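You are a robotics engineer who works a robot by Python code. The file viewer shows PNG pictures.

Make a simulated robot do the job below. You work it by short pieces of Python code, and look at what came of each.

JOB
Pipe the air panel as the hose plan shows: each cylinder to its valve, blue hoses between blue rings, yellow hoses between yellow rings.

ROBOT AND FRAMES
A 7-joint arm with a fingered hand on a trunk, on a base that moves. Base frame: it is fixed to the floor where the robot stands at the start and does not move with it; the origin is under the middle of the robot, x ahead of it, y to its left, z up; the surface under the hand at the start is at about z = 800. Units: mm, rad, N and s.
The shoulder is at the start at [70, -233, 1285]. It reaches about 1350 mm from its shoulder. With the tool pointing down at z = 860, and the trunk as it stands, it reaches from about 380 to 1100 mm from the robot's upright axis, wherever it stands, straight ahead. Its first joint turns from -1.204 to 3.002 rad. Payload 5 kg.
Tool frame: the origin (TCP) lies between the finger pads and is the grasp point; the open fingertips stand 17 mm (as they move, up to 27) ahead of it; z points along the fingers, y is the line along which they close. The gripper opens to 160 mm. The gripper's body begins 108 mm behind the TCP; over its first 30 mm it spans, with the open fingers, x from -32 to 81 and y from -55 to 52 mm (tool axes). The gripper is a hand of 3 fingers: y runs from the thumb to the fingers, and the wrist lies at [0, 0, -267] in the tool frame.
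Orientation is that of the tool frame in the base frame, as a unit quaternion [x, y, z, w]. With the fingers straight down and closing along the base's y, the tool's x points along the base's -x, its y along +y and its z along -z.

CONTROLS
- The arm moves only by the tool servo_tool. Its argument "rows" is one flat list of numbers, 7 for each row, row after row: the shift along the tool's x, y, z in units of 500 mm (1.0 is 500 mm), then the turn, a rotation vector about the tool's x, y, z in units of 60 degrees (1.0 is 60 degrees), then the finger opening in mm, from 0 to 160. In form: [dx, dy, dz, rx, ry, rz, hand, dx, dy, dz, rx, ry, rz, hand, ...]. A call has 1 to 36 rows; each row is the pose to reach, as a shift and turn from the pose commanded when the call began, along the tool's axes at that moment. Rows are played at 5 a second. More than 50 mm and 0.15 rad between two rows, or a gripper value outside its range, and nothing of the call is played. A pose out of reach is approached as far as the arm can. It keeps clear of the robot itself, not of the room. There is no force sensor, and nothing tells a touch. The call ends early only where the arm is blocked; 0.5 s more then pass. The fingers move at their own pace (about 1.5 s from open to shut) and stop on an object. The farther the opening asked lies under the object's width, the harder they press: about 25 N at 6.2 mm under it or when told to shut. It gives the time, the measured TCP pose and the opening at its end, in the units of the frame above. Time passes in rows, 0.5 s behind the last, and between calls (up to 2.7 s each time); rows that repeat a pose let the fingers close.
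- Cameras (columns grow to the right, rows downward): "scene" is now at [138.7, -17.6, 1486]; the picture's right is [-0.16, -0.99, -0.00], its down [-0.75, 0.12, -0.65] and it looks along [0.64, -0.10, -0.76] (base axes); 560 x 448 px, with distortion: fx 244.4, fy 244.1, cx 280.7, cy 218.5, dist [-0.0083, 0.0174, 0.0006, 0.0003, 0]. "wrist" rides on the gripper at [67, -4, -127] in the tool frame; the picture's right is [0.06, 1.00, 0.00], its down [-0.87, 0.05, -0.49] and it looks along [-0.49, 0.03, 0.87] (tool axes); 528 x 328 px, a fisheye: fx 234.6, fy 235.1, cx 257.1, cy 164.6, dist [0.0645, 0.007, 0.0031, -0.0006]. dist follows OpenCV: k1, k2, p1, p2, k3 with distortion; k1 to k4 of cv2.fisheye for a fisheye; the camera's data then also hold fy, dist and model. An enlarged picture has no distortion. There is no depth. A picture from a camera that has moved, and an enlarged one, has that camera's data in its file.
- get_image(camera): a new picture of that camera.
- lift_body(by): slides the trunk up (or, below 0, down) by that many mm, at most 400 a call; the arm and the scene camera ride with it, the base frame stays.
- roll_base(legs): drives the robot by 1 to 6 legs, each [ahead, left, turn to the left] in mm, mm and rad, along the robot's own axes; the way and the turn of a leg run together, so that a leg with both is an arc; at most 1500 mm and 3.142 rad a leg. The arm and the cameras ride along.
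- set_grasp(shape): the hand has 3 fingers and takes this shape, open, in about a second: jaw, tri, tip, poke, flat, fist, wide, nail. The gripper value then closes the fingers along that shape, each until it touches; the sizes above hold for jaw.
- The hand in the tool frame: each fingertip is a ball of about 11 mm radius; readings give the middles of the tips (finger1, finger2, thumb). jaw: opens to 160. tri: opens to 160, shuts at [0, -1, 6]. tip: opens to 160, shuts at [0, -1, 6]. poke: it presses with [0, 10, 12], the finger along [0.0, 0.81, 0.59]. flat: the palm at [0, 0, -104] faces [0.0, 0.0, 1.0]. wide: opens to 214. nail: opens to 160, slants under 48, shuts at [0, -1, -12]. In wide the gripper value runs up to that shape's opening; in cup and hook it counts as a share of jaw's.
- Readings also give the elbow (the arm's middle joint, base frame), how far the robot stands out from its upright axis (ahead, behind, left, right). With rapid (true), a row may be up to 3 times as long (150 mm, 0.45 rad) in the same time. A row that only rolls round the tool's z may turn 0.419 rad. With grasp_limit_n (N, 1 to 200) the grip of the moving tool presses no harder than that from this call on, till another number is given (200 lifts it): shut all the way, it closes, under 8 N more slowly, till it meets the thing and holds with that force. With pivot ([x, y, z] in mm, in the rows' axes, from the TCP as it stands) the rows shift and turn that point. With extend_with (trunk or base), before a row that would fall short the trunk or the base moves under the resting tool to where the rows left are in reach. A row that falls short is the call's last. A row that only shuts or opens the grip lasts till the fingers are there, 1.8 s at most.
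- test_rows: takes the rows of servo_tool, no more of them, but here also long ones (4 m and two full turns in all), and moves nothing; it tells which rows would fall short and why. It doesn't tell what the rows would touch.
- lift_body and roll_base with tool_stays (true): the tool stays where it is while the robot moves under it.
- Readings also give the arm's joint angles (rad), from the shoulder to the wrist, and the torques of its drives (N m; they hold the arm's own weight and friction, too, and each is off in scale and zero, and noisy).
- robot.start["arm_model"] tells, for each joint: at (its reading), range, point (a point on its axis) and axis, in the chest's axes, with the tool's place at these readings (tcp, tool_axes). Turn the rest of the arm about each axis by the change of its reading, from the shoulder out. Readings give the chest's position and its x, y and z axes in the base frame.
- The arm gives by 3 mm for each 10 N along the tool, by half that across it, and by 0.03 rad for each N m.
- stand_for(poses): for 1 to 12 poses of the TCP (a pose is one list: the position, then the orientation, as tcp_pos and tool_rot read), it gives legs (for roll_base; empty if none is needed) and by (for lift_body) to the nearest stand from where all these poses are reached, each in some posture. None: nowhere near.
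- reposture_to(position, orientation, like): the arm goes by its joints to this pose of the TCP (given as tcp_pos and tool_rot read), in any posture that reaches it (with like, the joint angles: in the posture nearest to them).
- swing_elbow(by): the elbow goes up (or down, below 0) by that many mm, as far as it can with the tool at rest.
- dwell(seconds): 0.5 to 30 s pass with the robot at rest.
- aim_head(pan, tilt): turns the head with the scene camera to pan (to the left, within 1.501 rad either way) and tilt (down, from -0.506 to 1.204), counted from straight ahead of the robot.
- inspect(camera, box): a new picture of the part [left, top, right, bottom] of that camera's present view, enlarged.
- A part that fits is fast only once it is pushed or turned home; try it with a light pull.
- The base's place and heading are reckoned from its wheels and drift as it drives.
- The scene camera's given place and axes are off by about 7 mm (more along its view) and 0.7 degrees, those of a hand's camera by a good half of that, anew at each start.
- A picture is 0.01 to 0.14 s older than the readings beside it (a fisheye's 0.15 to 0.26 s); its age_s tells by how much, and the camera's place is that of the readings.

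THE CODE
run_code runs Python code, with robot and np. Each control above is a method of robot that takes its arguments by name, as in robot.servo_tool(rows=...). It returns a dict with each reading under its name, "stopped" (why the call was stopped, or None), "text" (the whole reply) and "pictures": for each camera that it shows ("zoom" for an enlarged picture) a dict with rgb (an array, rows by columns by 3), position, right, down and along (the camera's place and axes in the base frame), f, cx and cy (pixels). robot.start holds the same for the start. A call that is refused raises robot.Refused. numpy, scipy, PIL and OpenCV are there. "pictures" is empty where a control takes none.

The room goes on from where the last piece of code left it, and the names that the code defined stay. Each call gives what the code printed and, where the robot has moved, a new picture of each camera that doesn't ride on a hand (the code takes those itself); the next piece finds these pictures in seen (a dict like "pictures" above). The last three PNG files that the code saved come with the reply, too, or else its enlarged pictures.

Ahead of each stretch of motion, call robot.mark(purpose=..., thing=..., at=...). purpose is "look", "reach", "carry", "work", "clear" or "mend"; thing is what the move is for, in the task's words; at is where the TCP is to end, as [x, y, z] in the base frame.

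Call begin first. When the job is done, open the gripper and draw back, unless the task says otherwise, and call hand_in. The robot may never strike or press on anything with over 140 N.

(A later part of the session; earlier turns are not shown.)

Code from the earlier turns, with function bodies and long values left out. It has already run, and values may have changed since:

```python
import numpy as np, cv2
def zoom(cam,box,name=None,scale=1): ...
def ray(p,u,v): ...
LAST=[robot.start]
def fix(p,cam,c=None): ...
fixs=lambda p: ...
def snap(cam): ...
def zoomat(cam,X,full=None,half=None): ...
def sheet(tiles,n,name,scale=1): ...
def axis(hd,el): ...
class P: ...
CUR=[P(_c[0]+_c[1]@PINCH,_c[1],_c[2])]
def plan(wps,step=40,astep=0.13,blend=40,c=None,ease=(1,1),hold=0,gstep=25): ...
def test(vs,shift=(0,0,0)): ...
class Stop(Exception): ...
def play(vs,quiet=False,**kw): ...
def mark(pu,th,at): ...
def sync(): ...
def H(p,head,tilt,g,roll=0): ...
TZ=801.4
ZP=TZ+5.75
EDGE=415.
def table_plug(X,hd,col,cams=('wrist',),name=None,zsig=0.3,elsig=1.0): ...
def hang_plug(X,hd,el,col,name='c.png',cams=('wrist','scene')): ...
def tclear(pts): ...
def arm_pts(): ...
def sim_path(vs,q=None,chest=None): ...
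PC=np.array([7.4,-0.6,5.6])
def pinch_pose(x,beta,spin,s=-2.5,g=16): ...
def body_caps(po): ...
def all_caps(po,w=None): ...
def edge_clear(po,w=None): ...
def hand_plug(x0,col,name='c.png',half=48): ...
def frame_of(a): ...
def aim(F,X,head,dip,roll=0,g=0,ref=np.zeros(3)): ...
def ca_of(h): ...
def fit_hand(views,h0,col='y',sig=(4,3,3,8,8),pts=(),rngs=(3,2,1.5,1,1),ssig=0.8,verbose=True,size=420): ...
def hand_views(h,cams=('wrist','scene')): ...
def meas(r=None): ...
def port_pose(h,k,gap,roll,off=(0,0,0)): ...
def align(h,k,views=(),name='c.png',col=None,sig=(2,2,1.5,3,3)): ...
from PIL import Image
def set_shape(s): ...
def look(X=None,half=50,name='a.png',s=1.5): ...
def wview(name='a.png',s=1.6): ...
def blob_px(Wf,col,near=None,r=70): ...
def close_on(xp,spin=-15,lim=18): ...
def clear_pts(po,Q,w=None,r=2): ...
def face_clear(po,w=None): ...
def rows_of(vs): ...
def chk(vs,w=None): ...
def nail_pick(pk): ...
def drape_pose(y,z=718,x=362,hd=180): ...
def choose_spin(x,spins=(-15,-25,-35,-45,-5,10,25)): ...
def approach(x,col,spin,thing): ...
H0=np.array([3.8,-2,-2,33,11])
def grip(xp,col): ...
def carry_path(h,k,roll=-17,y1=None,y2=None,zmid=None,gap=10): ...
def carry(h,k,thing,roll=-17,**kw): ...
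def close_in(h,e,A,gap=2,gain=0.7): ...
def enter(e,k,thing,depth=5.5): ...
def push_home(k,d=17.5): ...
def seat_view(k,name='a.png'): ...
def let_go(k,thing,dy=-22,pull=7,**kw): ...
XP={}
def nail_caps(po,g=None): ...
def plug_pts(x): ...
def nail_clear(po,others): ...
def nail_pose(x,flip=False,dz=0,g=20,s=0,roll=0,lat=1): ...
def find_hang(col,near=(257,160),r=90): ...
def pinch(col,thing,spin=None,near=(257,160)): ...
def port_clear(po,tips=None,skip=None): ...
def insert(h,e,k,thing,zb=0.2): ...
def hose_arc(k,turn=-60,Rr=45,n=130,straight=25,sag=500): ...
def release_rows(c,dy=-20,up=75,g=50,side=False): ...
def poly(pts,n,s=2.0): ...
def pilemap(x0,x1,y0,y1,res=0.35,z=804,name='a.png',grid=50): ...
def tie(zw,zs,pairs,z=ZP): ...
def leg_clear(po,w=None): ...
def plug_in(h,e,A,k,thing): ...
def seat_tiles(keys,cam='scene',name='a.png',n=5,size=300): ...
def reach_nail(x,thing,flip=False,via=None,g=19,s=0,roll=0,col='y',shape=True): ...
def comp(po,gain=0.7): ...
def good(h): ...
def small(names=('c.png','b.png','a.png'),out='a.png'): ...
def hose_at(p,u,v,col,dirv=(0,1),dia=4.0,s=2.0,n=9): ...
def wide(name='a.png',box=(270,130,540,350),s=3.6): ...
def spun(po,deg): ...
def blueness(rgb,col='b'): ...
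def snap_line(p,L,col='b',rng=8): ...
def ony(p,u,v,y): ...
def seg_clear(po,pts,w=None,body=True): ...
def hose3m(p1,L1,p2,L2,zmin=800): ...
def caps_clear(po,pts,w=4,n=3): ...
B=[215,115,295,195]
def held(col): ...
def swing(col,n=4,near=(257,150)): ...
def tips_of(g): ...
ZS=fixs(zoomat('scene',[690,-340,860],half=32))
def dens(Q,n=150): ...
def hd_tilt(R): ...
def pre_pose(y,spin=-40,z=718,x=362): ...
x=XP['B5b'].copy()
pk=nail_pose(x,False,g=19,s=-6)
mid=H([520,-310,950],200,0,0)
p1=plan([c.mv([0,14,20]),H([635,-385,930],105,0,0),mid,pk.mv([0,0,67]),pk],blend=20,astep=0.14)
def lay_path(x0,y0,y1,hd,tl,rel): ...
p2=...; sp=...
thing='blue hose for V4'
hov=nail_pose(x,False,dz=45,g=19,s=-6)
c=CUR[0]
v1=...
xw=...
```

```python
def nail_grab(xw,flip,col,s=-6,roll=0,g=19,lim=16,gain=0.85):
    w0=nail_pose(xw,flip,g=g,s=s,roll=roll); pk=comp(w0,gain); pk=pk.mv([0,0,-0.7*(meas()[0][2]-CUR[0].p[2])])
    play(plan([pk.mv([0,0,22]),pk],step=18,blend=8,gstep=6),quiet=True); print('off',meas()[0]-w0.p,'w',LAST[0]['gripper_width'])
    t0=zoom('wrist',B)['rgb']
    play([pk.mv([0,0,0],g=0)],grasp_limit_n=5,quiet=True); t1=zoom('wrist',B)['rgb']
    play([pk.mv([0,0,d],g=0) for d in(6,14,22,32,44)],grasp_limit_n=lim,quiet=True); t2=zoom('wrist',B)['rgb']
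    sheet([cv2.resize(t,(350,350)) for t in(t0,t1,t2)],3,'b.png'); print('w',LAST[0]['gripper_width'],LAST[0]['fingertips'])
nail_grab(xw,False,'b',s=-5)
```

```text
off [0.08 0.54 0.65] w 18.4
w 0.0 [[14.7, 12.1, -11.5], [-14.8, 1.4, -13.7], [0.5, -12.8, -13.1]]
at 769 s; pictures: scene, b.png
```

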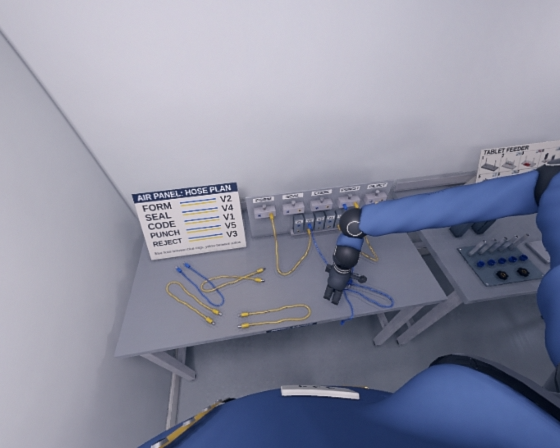

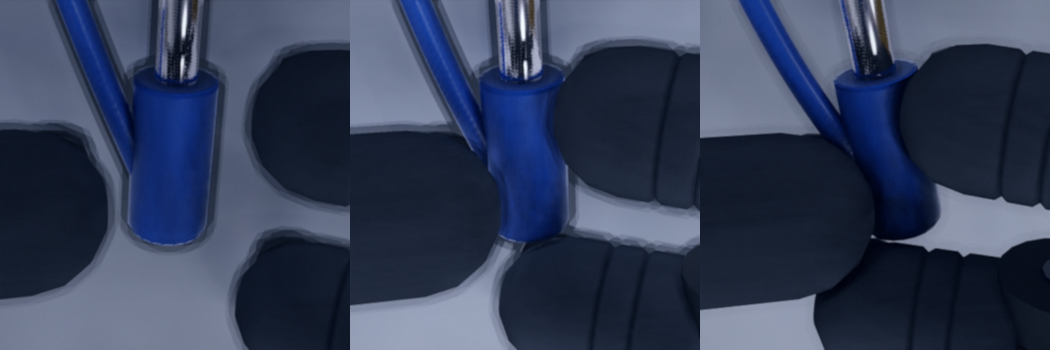

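```python
hd,tl=200,-45
p2=plan([H([490,-375,1000],230,tl*.4,0),H([520,-510,1200],215,tl*.8,0),H([575,-610,1355],hd,tl,0),H([680,-622,1362],hd,tl,0),H([780,-622,1355],hd,tl,0)],blend=50,step=34)
if chk(p2):
    mark('carry',thing,drape_pose(-575)); play(p2,grasp_limit_n=18)
t2=zoom('wrist',B)['rgb']; sheet([t2],1,'b.png'); look([640,-520,850],80,'a.png',1.5)
```

```text
n 26 face 4 edge 37 wrist 271 q [ 1.53  1.54 -1.37  1.84 -0.94  0.06 -0.  ] every row is in reach
t 774.9 n 26 pinch [ 779.71 -615.29 1356.69] err [-0.29  6.71  1.69] [-0.07  0.04  0.26] w 0.0 q [ 1.43  1.53 -1.25  1.87 -0.96  0.04  0.01] elb [ 128. -792. 1542.]
at 775 s; pictures: scene, b.png, a.png
```

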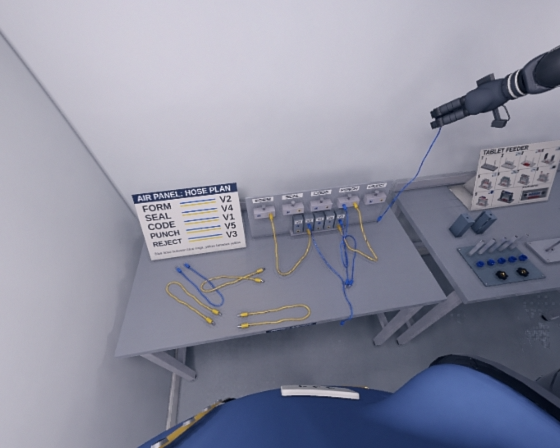

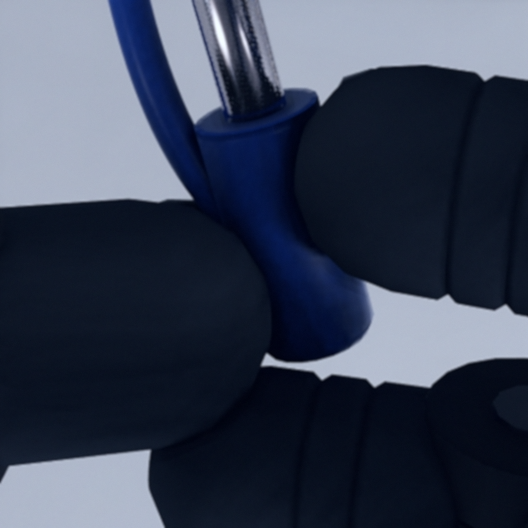

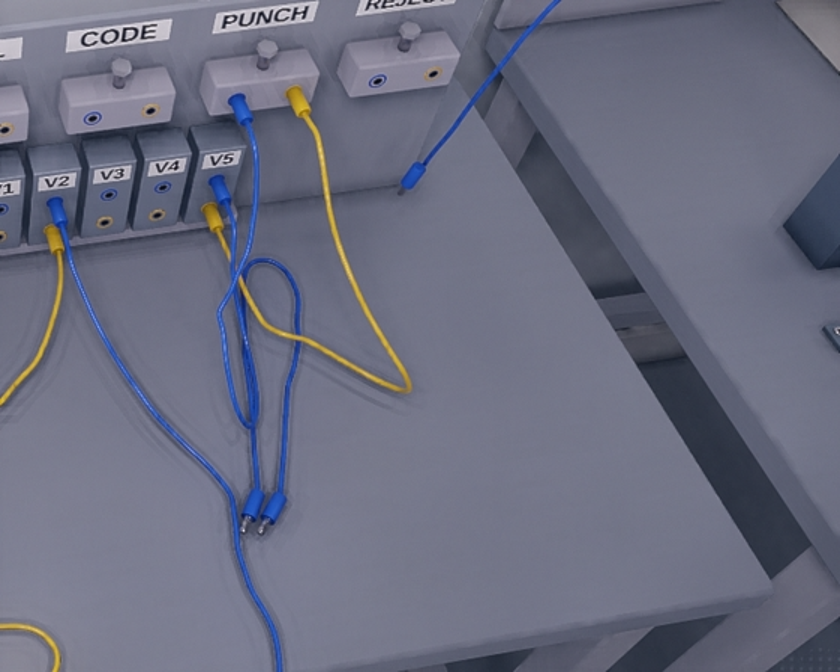

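```python
S=fixs(snap('scene')); u,v=blob_px(snap('scene'),'b',(380,220),10); o,d=ray(S,u,v); print('low plug',[np.round(o+d*(zz-o[2])/d[2]) for zz in(830,850,870)])
rel=drape_pose(-570)
p3=plan(lay_path(782,-622,-570,hd,tl,rel),blend=40,step=34)
if chk(p3): play(p3)
t2=zoom('wrist',B)['rgb']; sheet([t2],1,'b.png'); look([580,-560,790],85,'a.png',1.5)
```

```text
low plug [array([ 829., -656.,  830.]), array([ 813., -642.,  850.]), array([ 798., -628.,  870.])]
n 26 face 10 edge 31 wrist 196 q [ 0.73  1.32 -2.28  1.85  0.64 -0.49 -0.14] every row is in reach
t 784.4 n 26 pinch [ 360.69 -566.82  718.84] err [-1.31  3.18  0.84] [-0.06  0.23  0.42] w 0.0 q [ 0.7   1.32 -2.24  1.86  0.64 -0.49 -0.16] elb [ 158. -770. 1399.]
at 785 s; pictures: scene, b.png, a.png
```

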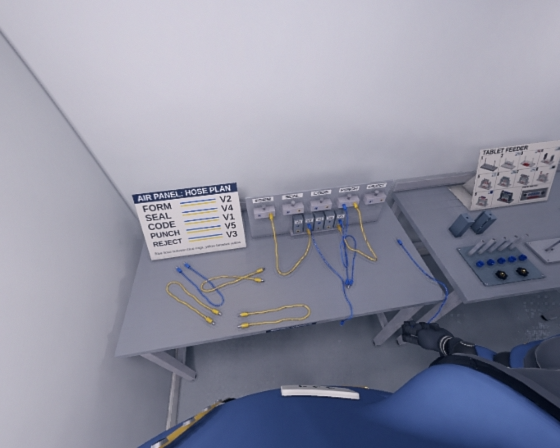

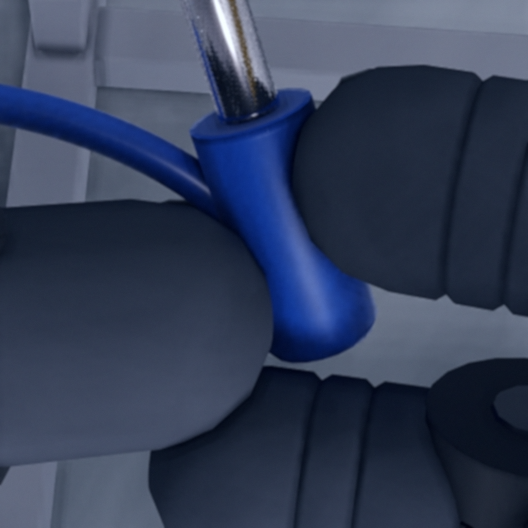

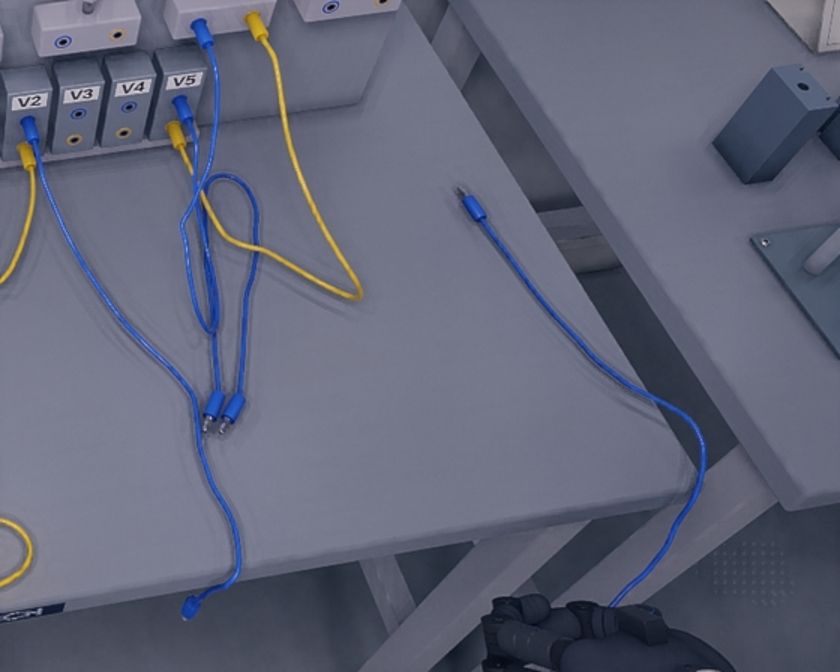

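```python
wview('b.png',1.8); look([450,-680,790],35,'a.png',1.6)
xfar=table_plug([700,-640,ZP],10,'b',cams=('scene',))
```

```text
plug [ 692.03 -656.44  807.5     2.8    -1.55] [53] 0.45
at 785 s; pictures: b.png, a.png
```

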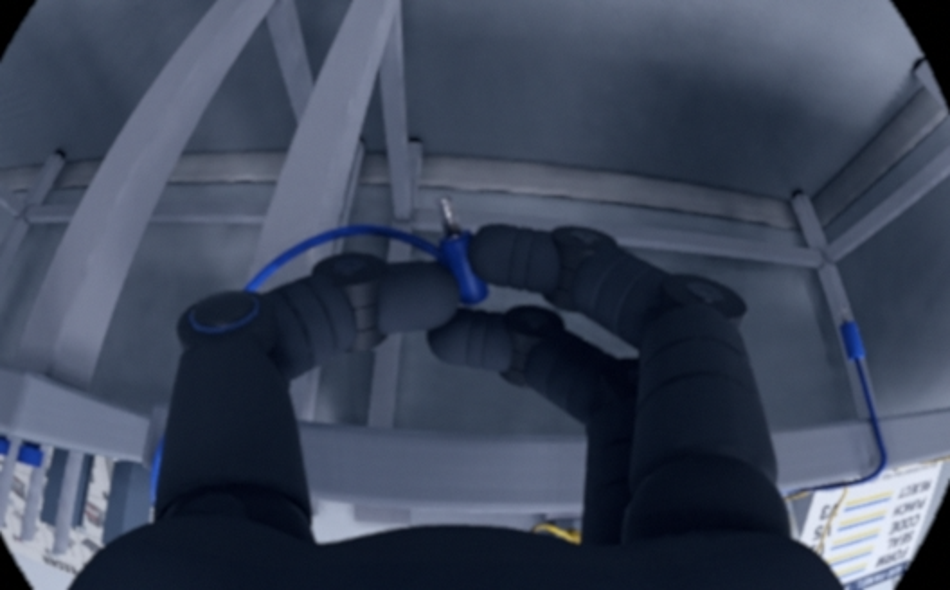

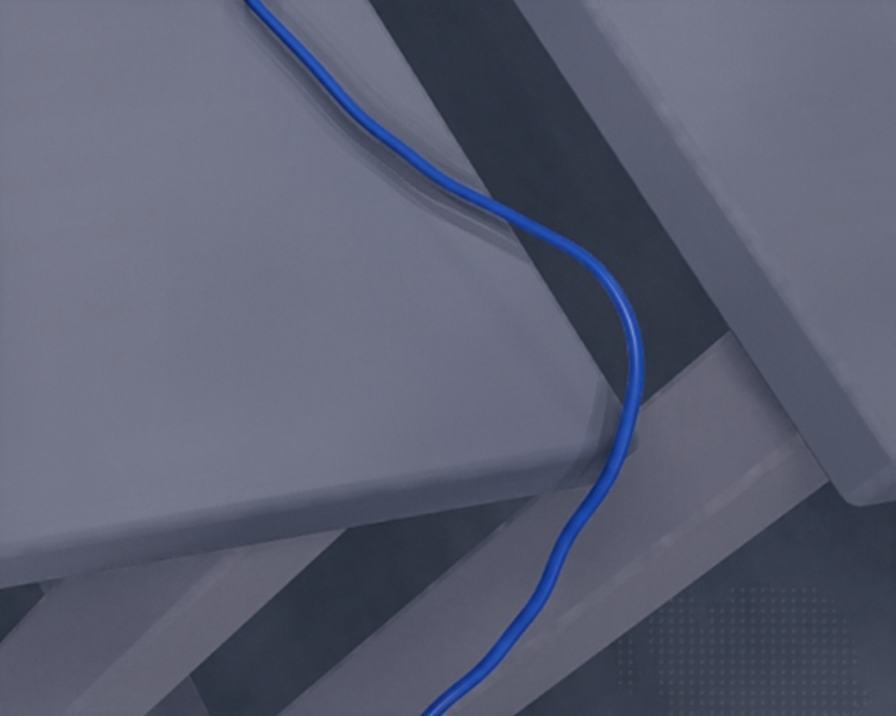

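```python
rel=H([364,-385,712],172,-33,0)
vs=plan([H([352,-560,790],180,-30,0),H([372,-500,862],178,-20,0),H([392,-380,862],175,-15,0),H([372,-365,800],172,-24,0),rel],blend=30,step=30)
if chk(vs): mark('carry',thing,rel); play(vs)
wview('b.png',1.4); look([560,-500,790],80,'a.png',1.5)
```

```text
n 17 face 386 edge 14 wrist 186 q [ 0.66  1.06 -2.23  2.    0.81 -0.93 -0.21] every row is in reach
t 788.7 n 17 pinch [ 362.9  -384.08  713.69] err [-1.1   0.92  1.69] [ 0.12 -0.03  0.02] w 0.0 q [ 0.57  1.08 -2.13  2.01  0.83 -0.92 -0.27] elb [ 208. -712. 1286.]
at 789 s; pictures: scene, b.png, a.png
```

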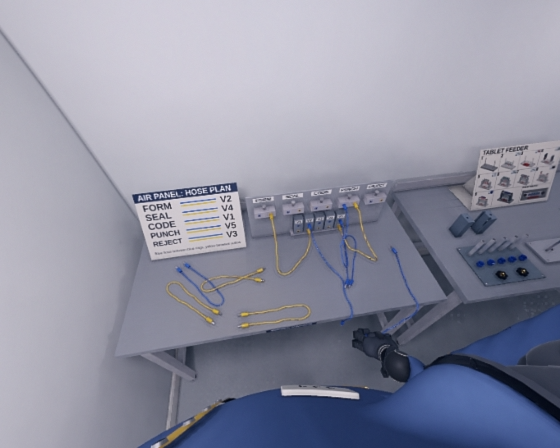

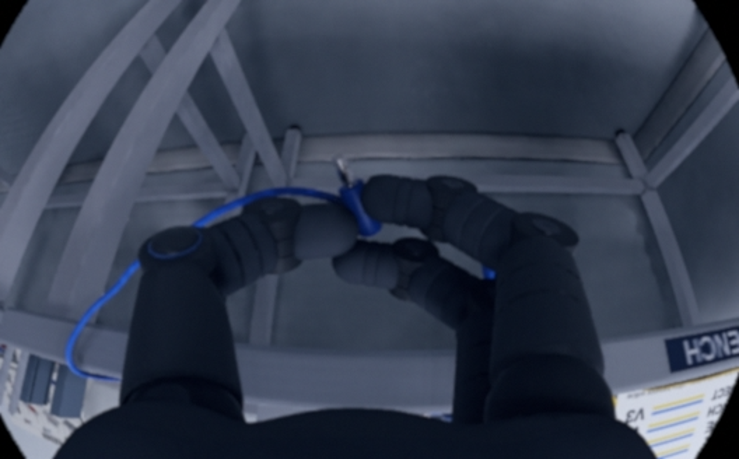

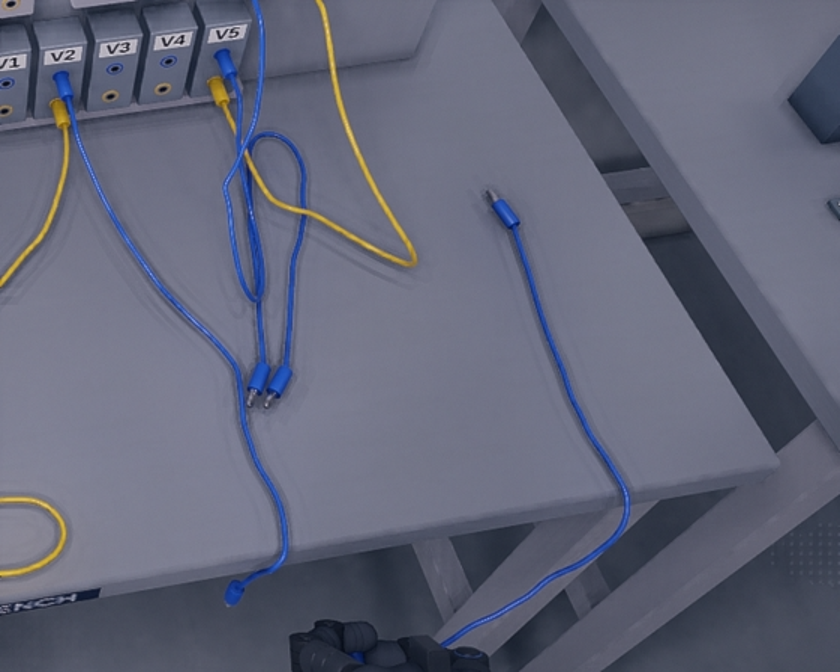

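```python
end=H([812,-672,TZ+3],200,-8,0)
Wa=[H([356,-440,830],180,-30,0),H([375,-540,1050],195,-35,0),H([400,-600,1250],205,-42,0),H([385,-612,1350],210,-45,0),H([352,-610,1340],210,-45,0)]
Wb=[H([345,-604,1200],205,-42,0),H([350,-600,900],200,-35,0),H([440,-605,875],200,-30,0),H([700,-652,850],200,-20,0),end.mv([-14,2,12]),end]
va=plan(Wa,blend=40,step=36); vb=plan(Wb,c=va[-1],blend=45,step=34)
print(len(va),len(vb),test(va+vb))
for q,pts in sim_path(va+vb)[::6]: print(np.round(q,2),np.round(pts[3]),np.round(pts[5]))
S=fixs(snap('scene')); look([840,-640,830],30,'a.png',1.6); z=fixs(zoomat('scene',[840,-640,830],half=30))
caps=nail_caps(end,25)+body_caps(end)
print(np.round([[max(a[0],b[0])+r,max(a[1],b[1])+r,min(a[2],b[2])-r] for a,b,r in caps]))
```

```text
22 29 every row is in reach
[ 0.6   1.11 -2.13  2.03  0.77 -0.9  -0.25] [ 207. -727. 1299.] [ 220. -373.  949.]
[ 0.84  1.61 -2.1   2.32  0.29 -0.64 -0.29] [  62. -800. 1517.] [ 223. -490. 1137.]
[ 0.94  2.06 -1.73  2.41 -0.2  -0.18 -0.26] [-123. -752. 1669.] [ 229. -606. 1318.]
[ 0.98  2.32 -1.35  2.35 -0.38  0.35 -0.2 ] [-224. -674. 1744.] [ 228. -693. 1501.]
[ 1.02  2.36 -1.51  2.37 -0.35  0.32 -0.31] [-249. -661. 1734.] [ 185. -691. 1460.]
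[ 1.08  2.09 -1.93  2.28 -0.16  0.01 -0.46] [-160. -742. 1645.] [ 193. -667. 1272.]
[ 1.13  1.72 -2.2   2.05  0.02 -0.17 -0.4 ] [   8. -798. 1541.] [ 263. -652. 1112.]
[ 1.29  1.42 -2.09  1.75 -0.37 -0.13 -0.14] [ 172. -789. 1489.] [ 492. -670. 1104.]
[ 1.33  0.98 -2.07  1.16 -0.7   0.15 -0.06] [ 392. -687. 1441.] [ 743. -683. 1083.]
[[ 800. -622.  803.]
 [ 793. -621.  812.]
 [ 790. -607.  812.]
 [ 828. -612.  808.]
 [ 821. -610.  816.]
 [ 818. -597.  817.]
 [ 837. -685.  806.]
 [ 840. -707.  814.]
 [ 839. -708.  814.]
 [ 836. -626.  904.]
 [ 824. -647.  921.]
 [ 843. -654.  928.]
 [ 777. -679.  909.]]
at 793 s; pictures: scene, a.png
```

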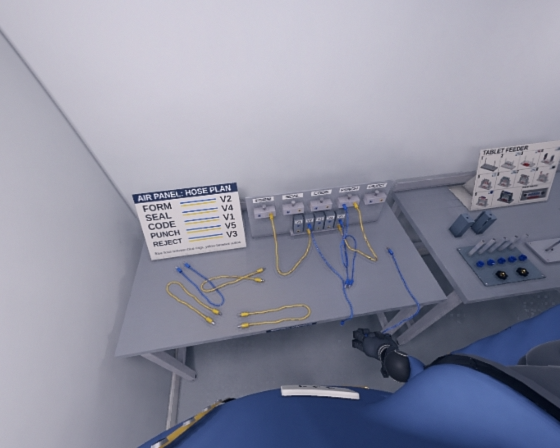

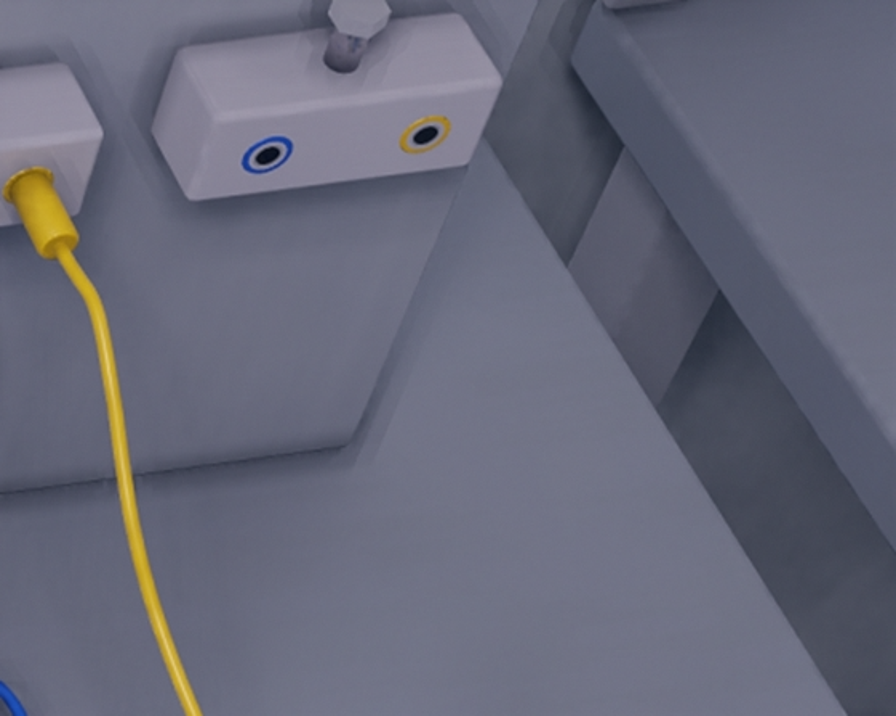

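```python
mark('carry',thing,end); play(va+vb[:8]); look([420,-600,700],80,'b.png',1.2)
if held('b'):
    play(vb[8:])
look([580,-600,790],85,'a.png',1.5)
```

```text
t 800.1 n 30 pinch [ 345.56 -600.39 1098.49] err [-1.13  2.25  0.23] [-0.29 -0.    0.29] w 0.0 q [ 0.98  2.14 -1.83  2.33 -0.14  0.04 -0.45] elb [-164. -727. 1685.] 
held frac 0.19 w 0.0
t 805.3 n 21 pinch [ 814.29 -667.73  806.24] err [2.29 4.27 1.84] [-0.12  0.23  0.17] w 0.0 q [ 1.26  0.93 -1.95  1.04 -0.79  0.14 -0.14] elb [ 413. -662. 1418.]
at 806 s; pictures: scene, b.png, a.png
```

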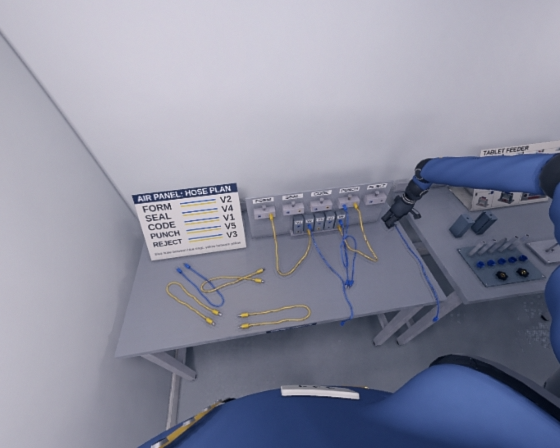

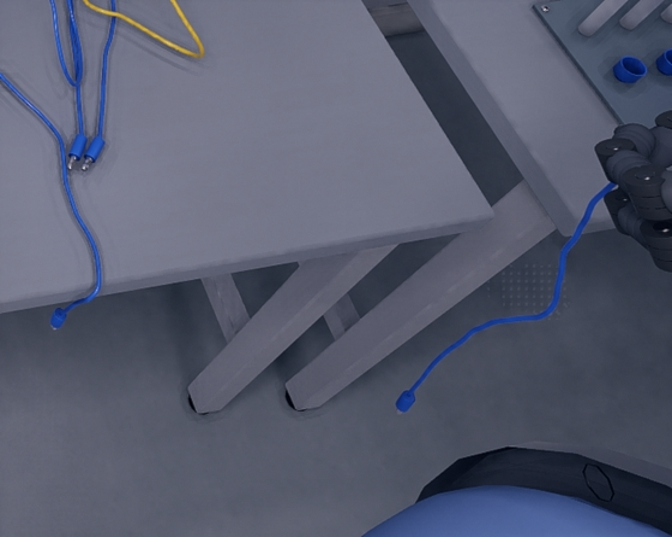

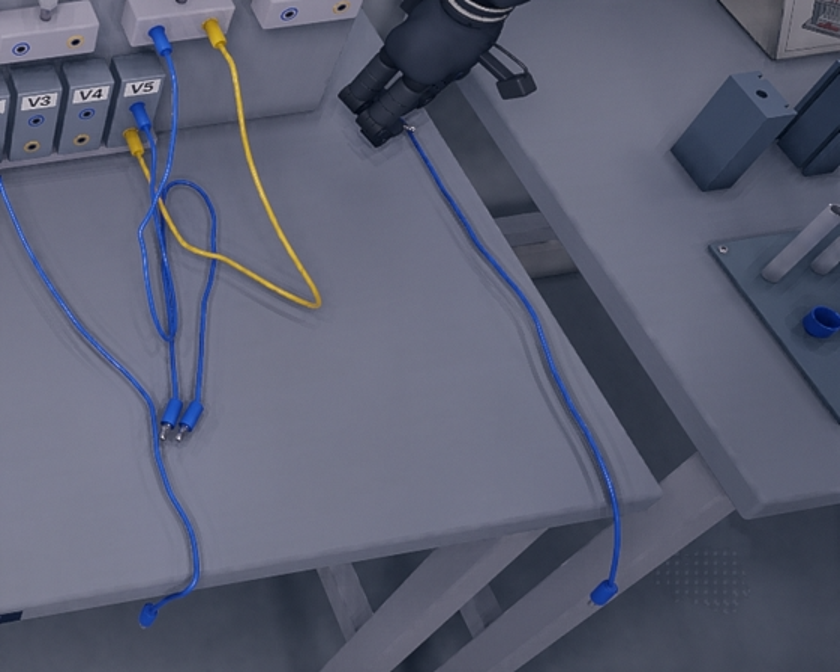

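```python
end=H([795,-618,TZ+5],190,-25,0)
caps=nail_caps(end,25)+body_caps(end)
print(np.round([[max(a[0],b[0])+r,max(a[1],b[1])+r,min(a[2],b[2])-r,max(a[2],b[2])+r] for a,b,r in caps]))
vs=plan([H([803,-645,TZ+12],195,-18,0),end],step=15,blend=10)
print(test(vs)); mark('carry',thing,end); play(vs)
look([580,-620,790],75,'a.png',1.5); wview('b.png',1.4)
```

```text
[[ 784. -564.  800.  831.]
 [ 778. -563.  807.  833.]
 [ 776. -549.  808.  859.]
 [ 810. -559.  813.  843.]
 [ 805. -558.  820.  845.]
 [ 802. -544.  821.  871.]
 [ 806. -632.  807.  837.]
 [ 809. -656.  813.  839.]
 [ 806. -657.  815.  865.]
 [ 777. -574.  895.  963.]
 [ 765. -597.  910. 1047.]
 [ 788. -610.  930.  979.]
 [ 722. -622.  880.  928.]]
every row is in reach
t 807.6 n 6 pinch [ 796.65 -616.47  809.62] err [1.65 1.53 3.22] [-0.17  0.21  0.06] w 0.0 q [ 1.15  1.1  -1.87  1.38 -0.44 -0.12  0.07] elb [ 328. -717. 1412.]
at 808 s; pictures: scene, a.png, b.png
```

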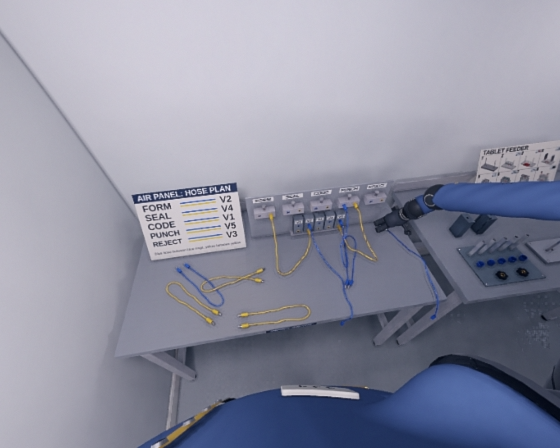

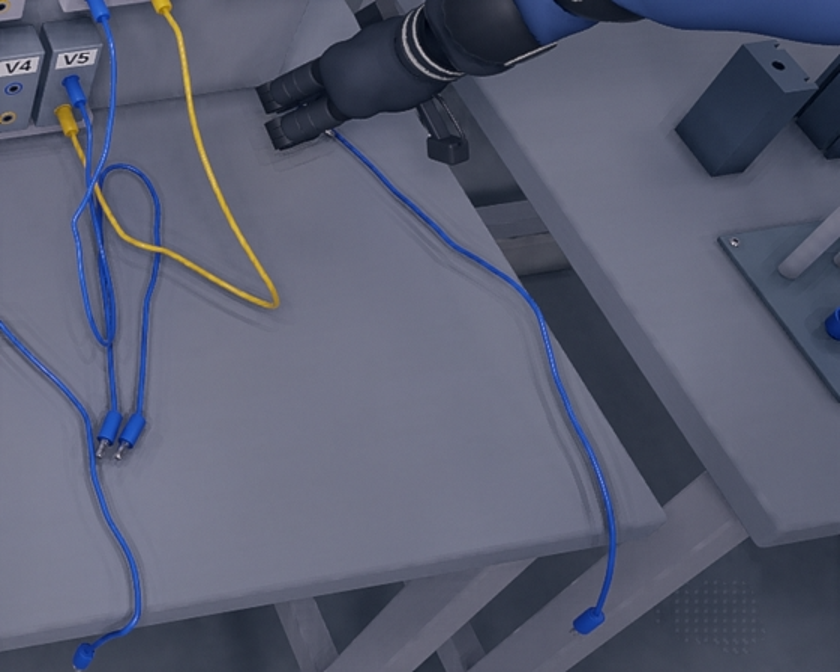

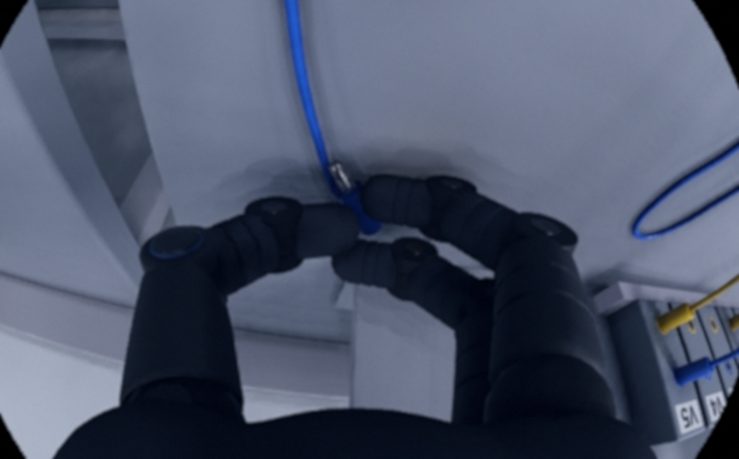

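```python
c=CUR[0]
mark('clear',thing,c.mv([-70,0,90]))
play([c.mv([0,0,0],g=10),c.mv([0,0,0],g=22),c.mv([-2,0,8],g=26),c.mv([-10,0,26],g=26),c.mv([-30,0,55],g=28),c.mv([-55,0,80],g=30),c.mv([-70,0,90],g=34)],grasp_limit_n=18)
look([580,-600,790],85,'a.png',1.5)
```

```text
t 811.7 n 7 pinch [ 724.29 -616.18  897.52] err [-0.71  1.82  1.12] [-0.28  0.08  0.19] w 32.2 q [ 1.24  1.3  -1.85  1.67 -0.54 -0.2   0.08] elb [ 239. -766. 1471.]
at 812 s; pictures: scene, a.png
```

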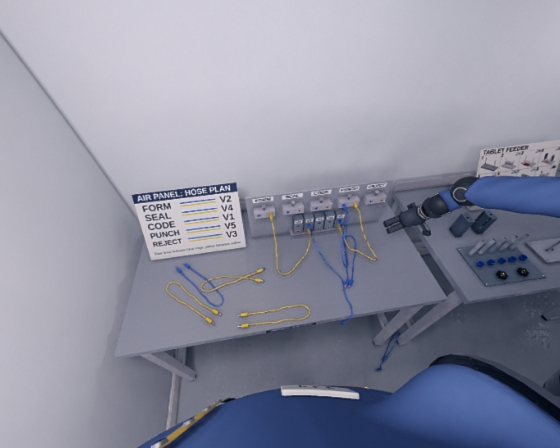

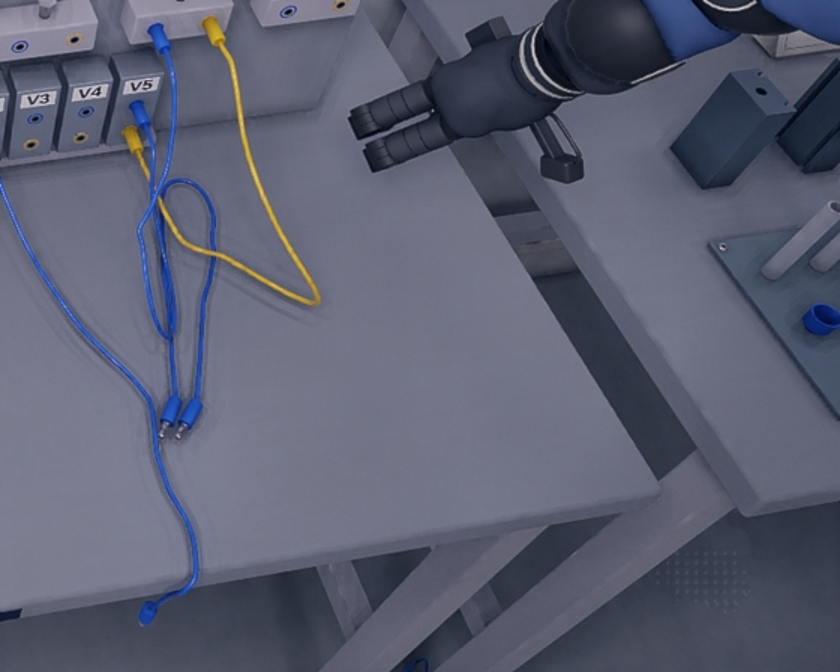

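```python
r=robot.inspect(camera='scene',box=[335,310,435,390]); z=r['pictures']['zoom']
Image.fromarray(z['rgb']).resize((840,672),Image.BICUBIC).save('a.png')
S=fixs(snap('scene')); u,v=blob_px(snap('scene'),'b',(343,323),8); o,d=ray(S,u,v); X=o+d*(390-o[0])/d[0]; print(X)
x0,_=hang_plug(X,175,-80,'b',cams=('scene',),name='b.png')
```

```text
[ 390.   -274.2   829.49]
tri [ 386.98 -273.88  828.55] 0 plug [ 417.16 -303.62  719.39  146.55  -91.61] [54] 0.39 sd [ 2.01  1.98  7.23 10.72  0.63]
at 812 s; pictures: a.png, b.png
```

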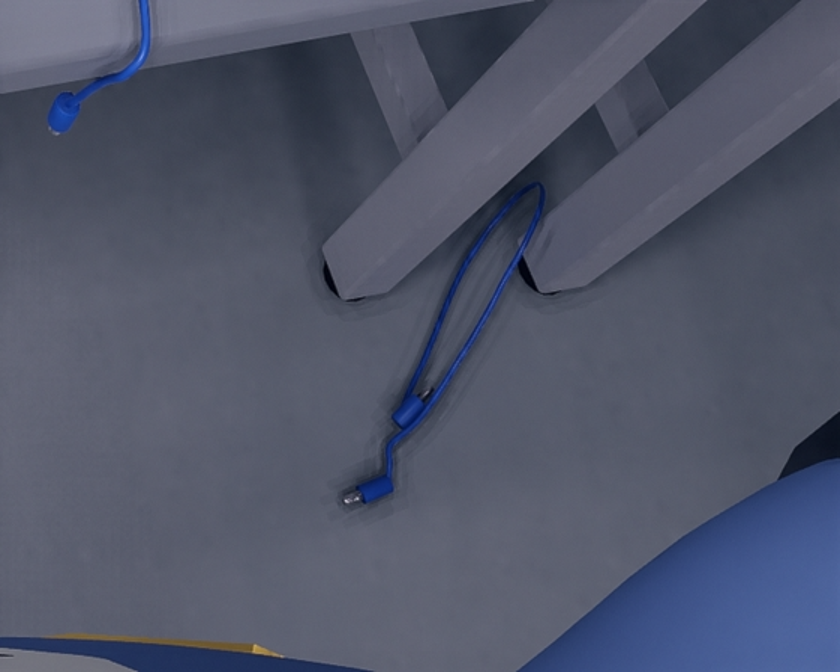

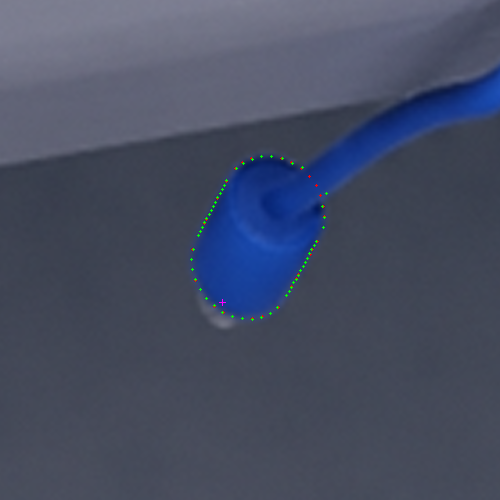

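```python
thing='blue hose plug for FORM'
xe=np.r_[410,-300,722,175,-88]
for sp in(-15,-25,-35,-45,-55): print(sp,round(edge_clear(pinch_pose(xe,35,sp,s=-5,g=22)),1))
gp=pinch_pose(xe,35,-35,s=-5,g=60); pre=P([362,-300,740],gp.R,60); c=CUR[0]
v0=plan([H([600,-610,930],188,-25,40),H([470,-540,935],185,-25,40)],step=44,blend=40)
v1=plan([H([350,-400,900],182,-27,90),P([345,-320,800],gp.R,70),pre],c=P(v0[-1].p,v0[-1].R,160),blend=50,step=40,hold=1)
if chk(v0+v1):
    mark('reach',thing,gp); play(v0,quiet=True); set_shape('jaw'); play(v1,grasp_limit_n=18)
    wview('a.png',1.4); x=find_hang('b'); print(choose_spin(x,(-15,-25,-35,-45,-55)))
```

```text
-15 -13.9
-25 -11.5
-35 -11.5
-45 -13.7
-55 -13.6
n 22 face 74 edge 34 wrist 184 q [ 0.75  1.15 -2.2   2.05  0.43 -0.51 -0.09] every row is in reach
t 819.2 n 13 pinch [ 361.56 -297.59  741.63] err [-0.44  2.41  1.63] [-0.09 -0.26  0.1 ] w 60.4 q [ 0.7   1.16 -2.14  2.06  0.43 -0.52 -0.13] elb [ 217. -739. 1339.] 
plug [ 416.35 -305.62  715.78  193.57  -95.98] [ 0.1   0.02 -0.99] [53] 0.81 sd [0.54 0.13 0.31 1.43 0.86]
tri [ 418.54 -305.06  714.9 ] [0. 0.] plug [ 418.55 -305.06  714.59  189.03  -91.13] [53, 54] 0.94 sd [0.05 0.02 0.05 8.   0.3 ]
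edge [-12.7 -11.5  -9.7  -8.2 -13.6]
-45
at 819 s; pictures: scene, a.png, b.png
```

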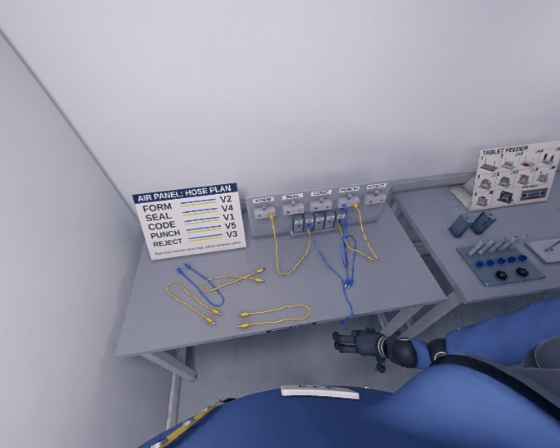

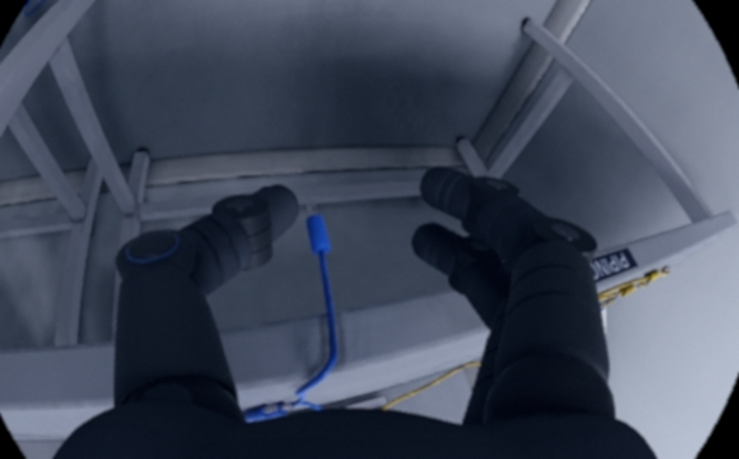

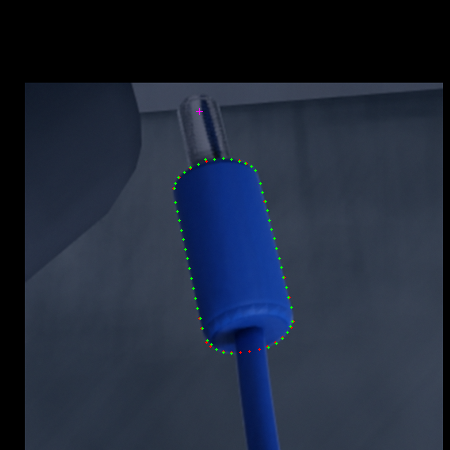

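```python
for be in(45,50,55,60):
    print(be,[(sp,round(edge_clear(pinch_pose(x,be,sp,s=-5,g=22)),1)) for sp in(-15,-25,-35,-45,-55)])
for be in(35,50,55,60):
    hh=np.array([3.5,-2,-1.5,be,10.])
    for roll in(-17,-30):
        po=port_pose(hh,'FORMb',-14,roll); print(be,roll,'face',round(face_clear(po,4),1),port_clear(po,tips_of(4)),'cam',np.round(body_caps(po)[3][1]),'wrist',np.round(po.p-po.R[:,2]*267))
sheet([ZS['rgb']],1,'a.png')
```

```text
45 [(-15, np.float64(-11.5)), (-25, np.float64(-11.5)), (-35, np.float64(-11.1)), (-45, np.float64(-8.7)), (-55, np.float64(-8.0))]
50 [(-15, np.float64(-11.5)), (-25, np.float64(-11.5)), (-35, np.float64(-10.9)), (-45, np.float64(-6.0)), (-55, np.float64(-3.8))]
55 [(-15, np.float64(-11.5)), (-25, np.float64(-11.5)), (-35, np.float64(-7.5)), (-45, np.float64(-3.0)), (-55, np.float64(1.3))]
60 [(-15, np.float64(-11.5)), (-25, np.float64(-8.4)), (-35, np.float64(-4.1)), (-45, np.float64(-0.0)), (-55, np.float64(2.6))]
35 -17 face -0.1 {'FORMy': 13.3} cam [ 710.   -9. 1111.] wrist [ 568.   54. 1119.]
35 -30 face -0.1 {} cam [ 710.   18. 1103.] wrist [ 568.   82. 1096.]
50 -17 face -0.2 {} cam [ 744.  -10. 1129.] wrist [ 615.   62. 1173.]
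50 -30 face -0.2 {} cam [ 744.   21. 1120.] wrist [ 615.  102. 1147.]
55 -17 face -0.3 {} cam [ 756.  -11. 1132.] wrist [ 633.   63. 1188.]
55 -30 face -0.3 {} cam [ 756.   21. 1124.] wrist [ 633.  106. 1161.]
60 -17 face -0.3 {} cam [ 769.  -13. 1135.] wrist [ 652.   64. 1202.]
60 -30 face -0.3 {} cam [ 769.   20. 1126.] wrist [ 652.  110. 1175.]
at 819 s; pictures: a.png
```

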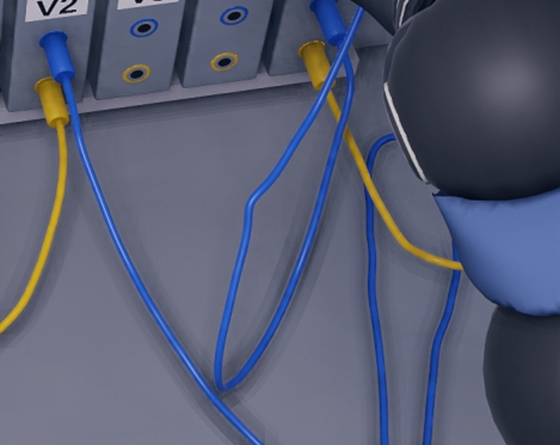

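```python
print(EDGE)
for be in(55,60,65,70):
    print(be,[(sp,round(float(edge_clear(pinch_pose(x,be,sp,s=-5,g=20))),1)) for sp in(-45,-55,-65,-75,-85)])
for be,sp in((60,-55),(62,-60),(65,-55),(60,-65)):
    g_=pinch_pose(x,be,sp,s=-5,g=20); vs=plan([g_.mv(-g_.R[:,2]*25+np.array([-8,0,-4]),g=36),g_],blend=10,step=16,gstep=20)
    print(be,sp,np.round(hd_tilt(g_.R)),[round(float(edge_clear(v)),0) for v in vs],test(vs)[:120])
z=zoom('wrist',[180,200,300,300]); Image.fromarray(z['rgb']).save('a.png'); zf=fix(z,'wrist')
def onx(p,u,v,xx):
    o,d=ray(p,u,v); return o+d*(xx-o[0])/d[0]
Wf=fix(snap('wrist'),'wrist'); print('underside edge',onx(Wf,290/1.4,325/1.4,415),onx(Wf,390/1.4,308/1.4,415))
```

```text
415.0
55 [(-45, -3.5), (-55, 0.7), (-65, -8.7), (-75, -21.6), (-85, -34.0)]
60 [(-45, -0.5), (-55, 2.5), (-65, -3.7), (-75, -20.7), (-85, -34.0)]
65 [(-45, 1.2), (-55, 3.1), (-65, 2.3), (-75, -20.1), (-85, -34.0)]
70 [(-45, 2.3), (-55, 3.5), (-65, 3.7), (-75, -19.3), (-85, -34.0)]
60 -55 [186. -53.  23.] [33.0, 30.0, 26.0, 18.0, 13.0, 11.0, 6.0, 4.0, 3.0] every row is in reach
62 -60 [189. -54.  23.] [33.0, 30.0, 24.0, 15.0, 11.0, 11.0, 7.0, 5.0, 4.0] every row is in reach
65 -55 [180. -56.  24.] [33.0, 30.0, 27.0, 22.0, 18.0, 17.0, 7.0, 4.0, 3.0] every row is in reach
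60 -65 [197. -53.  23.] [33.0, 31.0, 23.0, 14.0, 7.0, 6.0, 3.0, -1.0, -2.0, -4.0] every row is in reach
underside edge [ 415.   -332.89  770.96] [ 415.   -274.18  771.84]
at 819 s; pictures: scene, a.png
```

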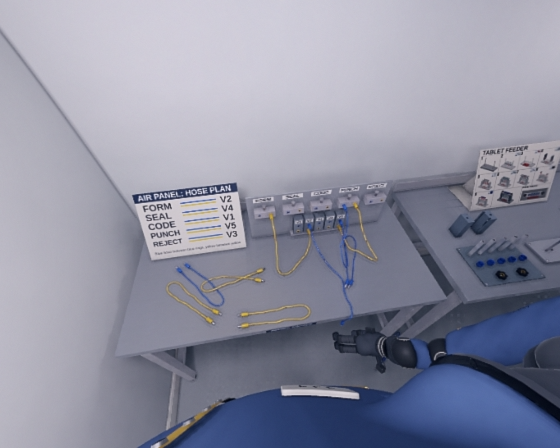

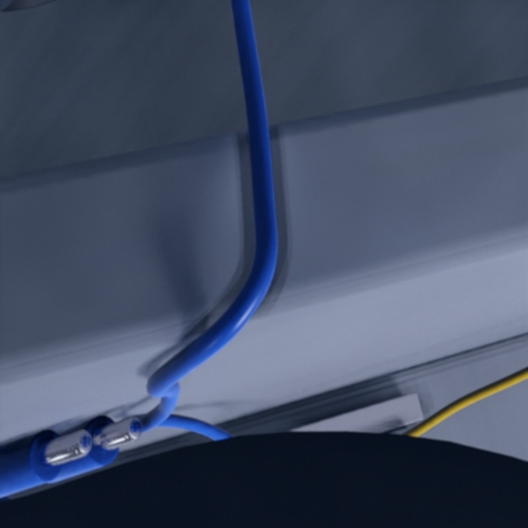

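```python
def edge_clear(po,w=None):
    best=1e9
    for a,b,r in all_caps(po,w):
        q=a+(b-a)*np.linspace(0,1,9)[:,None]
        best=min(best,(np.hypot(np.maximum(0,EDGE-q[:,0]),np.maximum(0,np.maximum(q[:,2]-802.5,770-q[:,2])))-r).min())
    return best
for be in(45,50,55): print(be,[(sp,round(float(edge_clear(pinch_pose(x,be,sp,s=-5,g=20))),1)) for sp in(-45,-50,-55,-60)])
def pinch2(x,col,thing,be,spin,back=22):
    gp=pinch_pose(x,be,spin,s=-5,g=20); mark('reach',thing,gp)
    vs=plan([gp.mv(-gp.R[:,2]*back+np.array([-6,0,0]),g=38),gp],blend=10,step=16,gstep=20,hold=2)
    if not chk(vs): raise Stop()
    play(vs,grasp_limit_n=18)
    xp,c,a,z=hand_plug(x,col,'a.png')
    p,Rm=meas(); d=(xp[:3]-5*axis(*xp[3:5]))-(p+Rm@PC)
    if np.linalg.norm(d)>4: print('too far off',d); return None
    ia=np.array(Image.open('a.png').resize((420,420))); close_on(xp); h0=np.array(H0,float); h0[3]=be
    h,t=fit_hand(hand_views(h0,('wrist',)),h0,col); sheet([ia,t[0]],2,'a.png'); return h
h=pinch2(x,'b',thing,55,-53)
```

```text
45 [(-45, -5.0), (-50, -3.5), (-55, -6.1), (-60, -10.6)]
50 [(-45, -4.5), (-50, -2.5), (-55, -0.5), (-60, -6.5)]
55 [(-45, -2.7), (-50, -0.6), (-55, 1.4), (-60, -0.1)]
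n 10 face 361 edge 1 wrist 104 q [ 0.65  1.11 -2.15  1.74  0.66  0.14 -0.29] every row is in reach
t 821.7 n 10 pinch [ 418.38 -306.54  728.92] err [-0.13  1.49 -0.06] [-0.14  0.04  0.23] w 17.9 q [ 0.62  1.13 -2.1   1.76  0.64  0.13 -0.32] elb [ 208. -725. 1307.] 
beta 47.7 skew 3.0 centre from pinch (ahead,left,up) [ 7.49  1.71 -0.84] n [52] rms 1.73 sd [0.29 0.26 0.09 2.2  1.26]
t 824.8 n 4 pinch [ 420.57 -306.36  727.38] err [0.26 1.6  0.41] [-0.2   0.01  0.18] w 8.9 q [ 0.62  1.12 -2.1   1.75  0.64  0.13 -0.31] elb [ 213. -723. 1305.] 
h [ 2.53 -2.52  0.89 41.12  7.97  0.    0.  ] sd [0.84 0.36 1.76 4.63 1.37] n [32] rms 0.53 tip [ 23.64 -11.03  26.32]
at 825 s; pictures: scene, a.png
```

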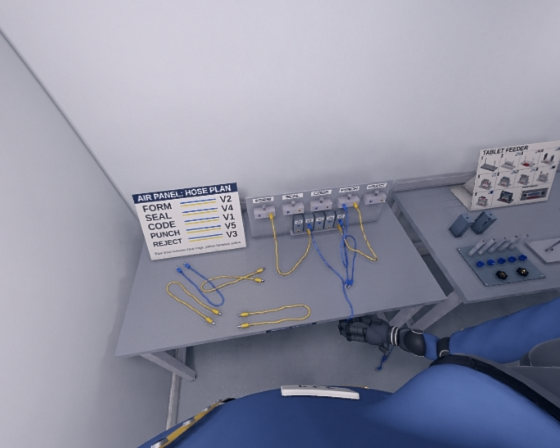

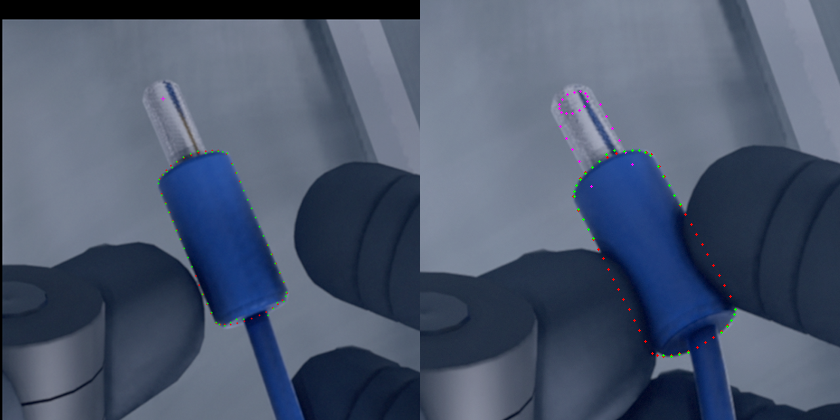

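```python
k='FORMb'; roll=-17
h,t=fit_hand(hand_views(h,('wrist',)),np.array([3,-2.5,0,45,9.]),'b')
F1=frame_of(ca_of(h)[1]); c=CUR[0]
W=[c.mv([-42,4,12]),P([366,-298,790],c.R,0),aim(F1,[375,-280,885],150,55,-15),aim(F1,[470,-170,960],100,25,-15),aim(F1,[615,-45,1025],50,10,roll),port_pose(h,k,50,roll,(0,8,12)),port_pose(h,k,12,roll)]
vs=plan(W,blend=40,astep=0.14,hold=2); end=vs[-1]
print([round(float(edge_clear(v,8))) for v in vs[:12]])
print('after:',test(vs[::2]+[end.mv([32,0,0])]+release_rows(end.mv([25,0,0])))[:200])
if chk(vs,8):
    mark('carry',thing,end); play(vs); print('wrist clearance %.0f'%tclear(arm_pts()))
    h2,t=fit_hand(hand_views(h,('wrist','scene')),h,'b'); sheet(t,2,'b.png')
    h,e,A=align(h2,k,name='a.png',sig=(1.5,1.5,1,2,3))
```

```text
h [ 2.12 -2.66  1.56 40.04  8.08  0.    0.  ] sd [0.86 0.31 1.59 3.96 1.09] n [34] rms 0.56 tip [ 23.55 -10.88  25.92]
[10, 18, 24, 27, 28, 30, 32, 37, 42, 48, 54, 60]
after: every row is in reach
n 38 face 24 edge 10 wrist 117 q [ 1.12  0.38 -2.    1.85  0.88 -1.76  3.02] every row is in reach
t 835.0 n 36 pinch [756.81 -23.73 983.19] err [-2.12  3.68  1.45] [-0.26  0.08  0.19] w 6.8 q [ 1.22  0.31 -2.18  1.85  1.13 -1.83  2.92] elb [ 574. -374. 1332.] 
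t 835.4 n 2 pinch [758.05 -24.69 983.17] err [-0.87  2.72  1.43] [-0.19 -0.1   0.27] w 6.8 q [ 1.22  0.31 -2.18  1.85  1.13 -1.83  2.93] elb [ 574. -376. 1333.] 
wrist clearance 240
h [ 3.25 -3.2   0.83 41.5  10.46 -0.    0.01  0.12 -1.48] sd [0.52 0.24 0.94 1.39 0.64] n [34, 34] rms 0.69 tip [ 23.81 -11.64  26.64]
h [ 3.17 -3.28  0.96 41.27 10.59 -0.    0.  ] sd [0.41 0.24 0.71 1.69 1.13] n [33] rms 0.53 tip [ 23.78 -11.59  26.56]
rings ['FORMb', 'SEALb', 'SEALy', 'V1b', 'V1y', 'CODEb', 'V3b'] hand shift [-0.91  1.44 -0.68] turn [-0.02 -0.03 -0.08] rms 0.56
tip - hole [-12.87   4.69   0.75] axis [1.   0.05 0.01]
at 835 s; pictures: scene, b.png, a.png
```

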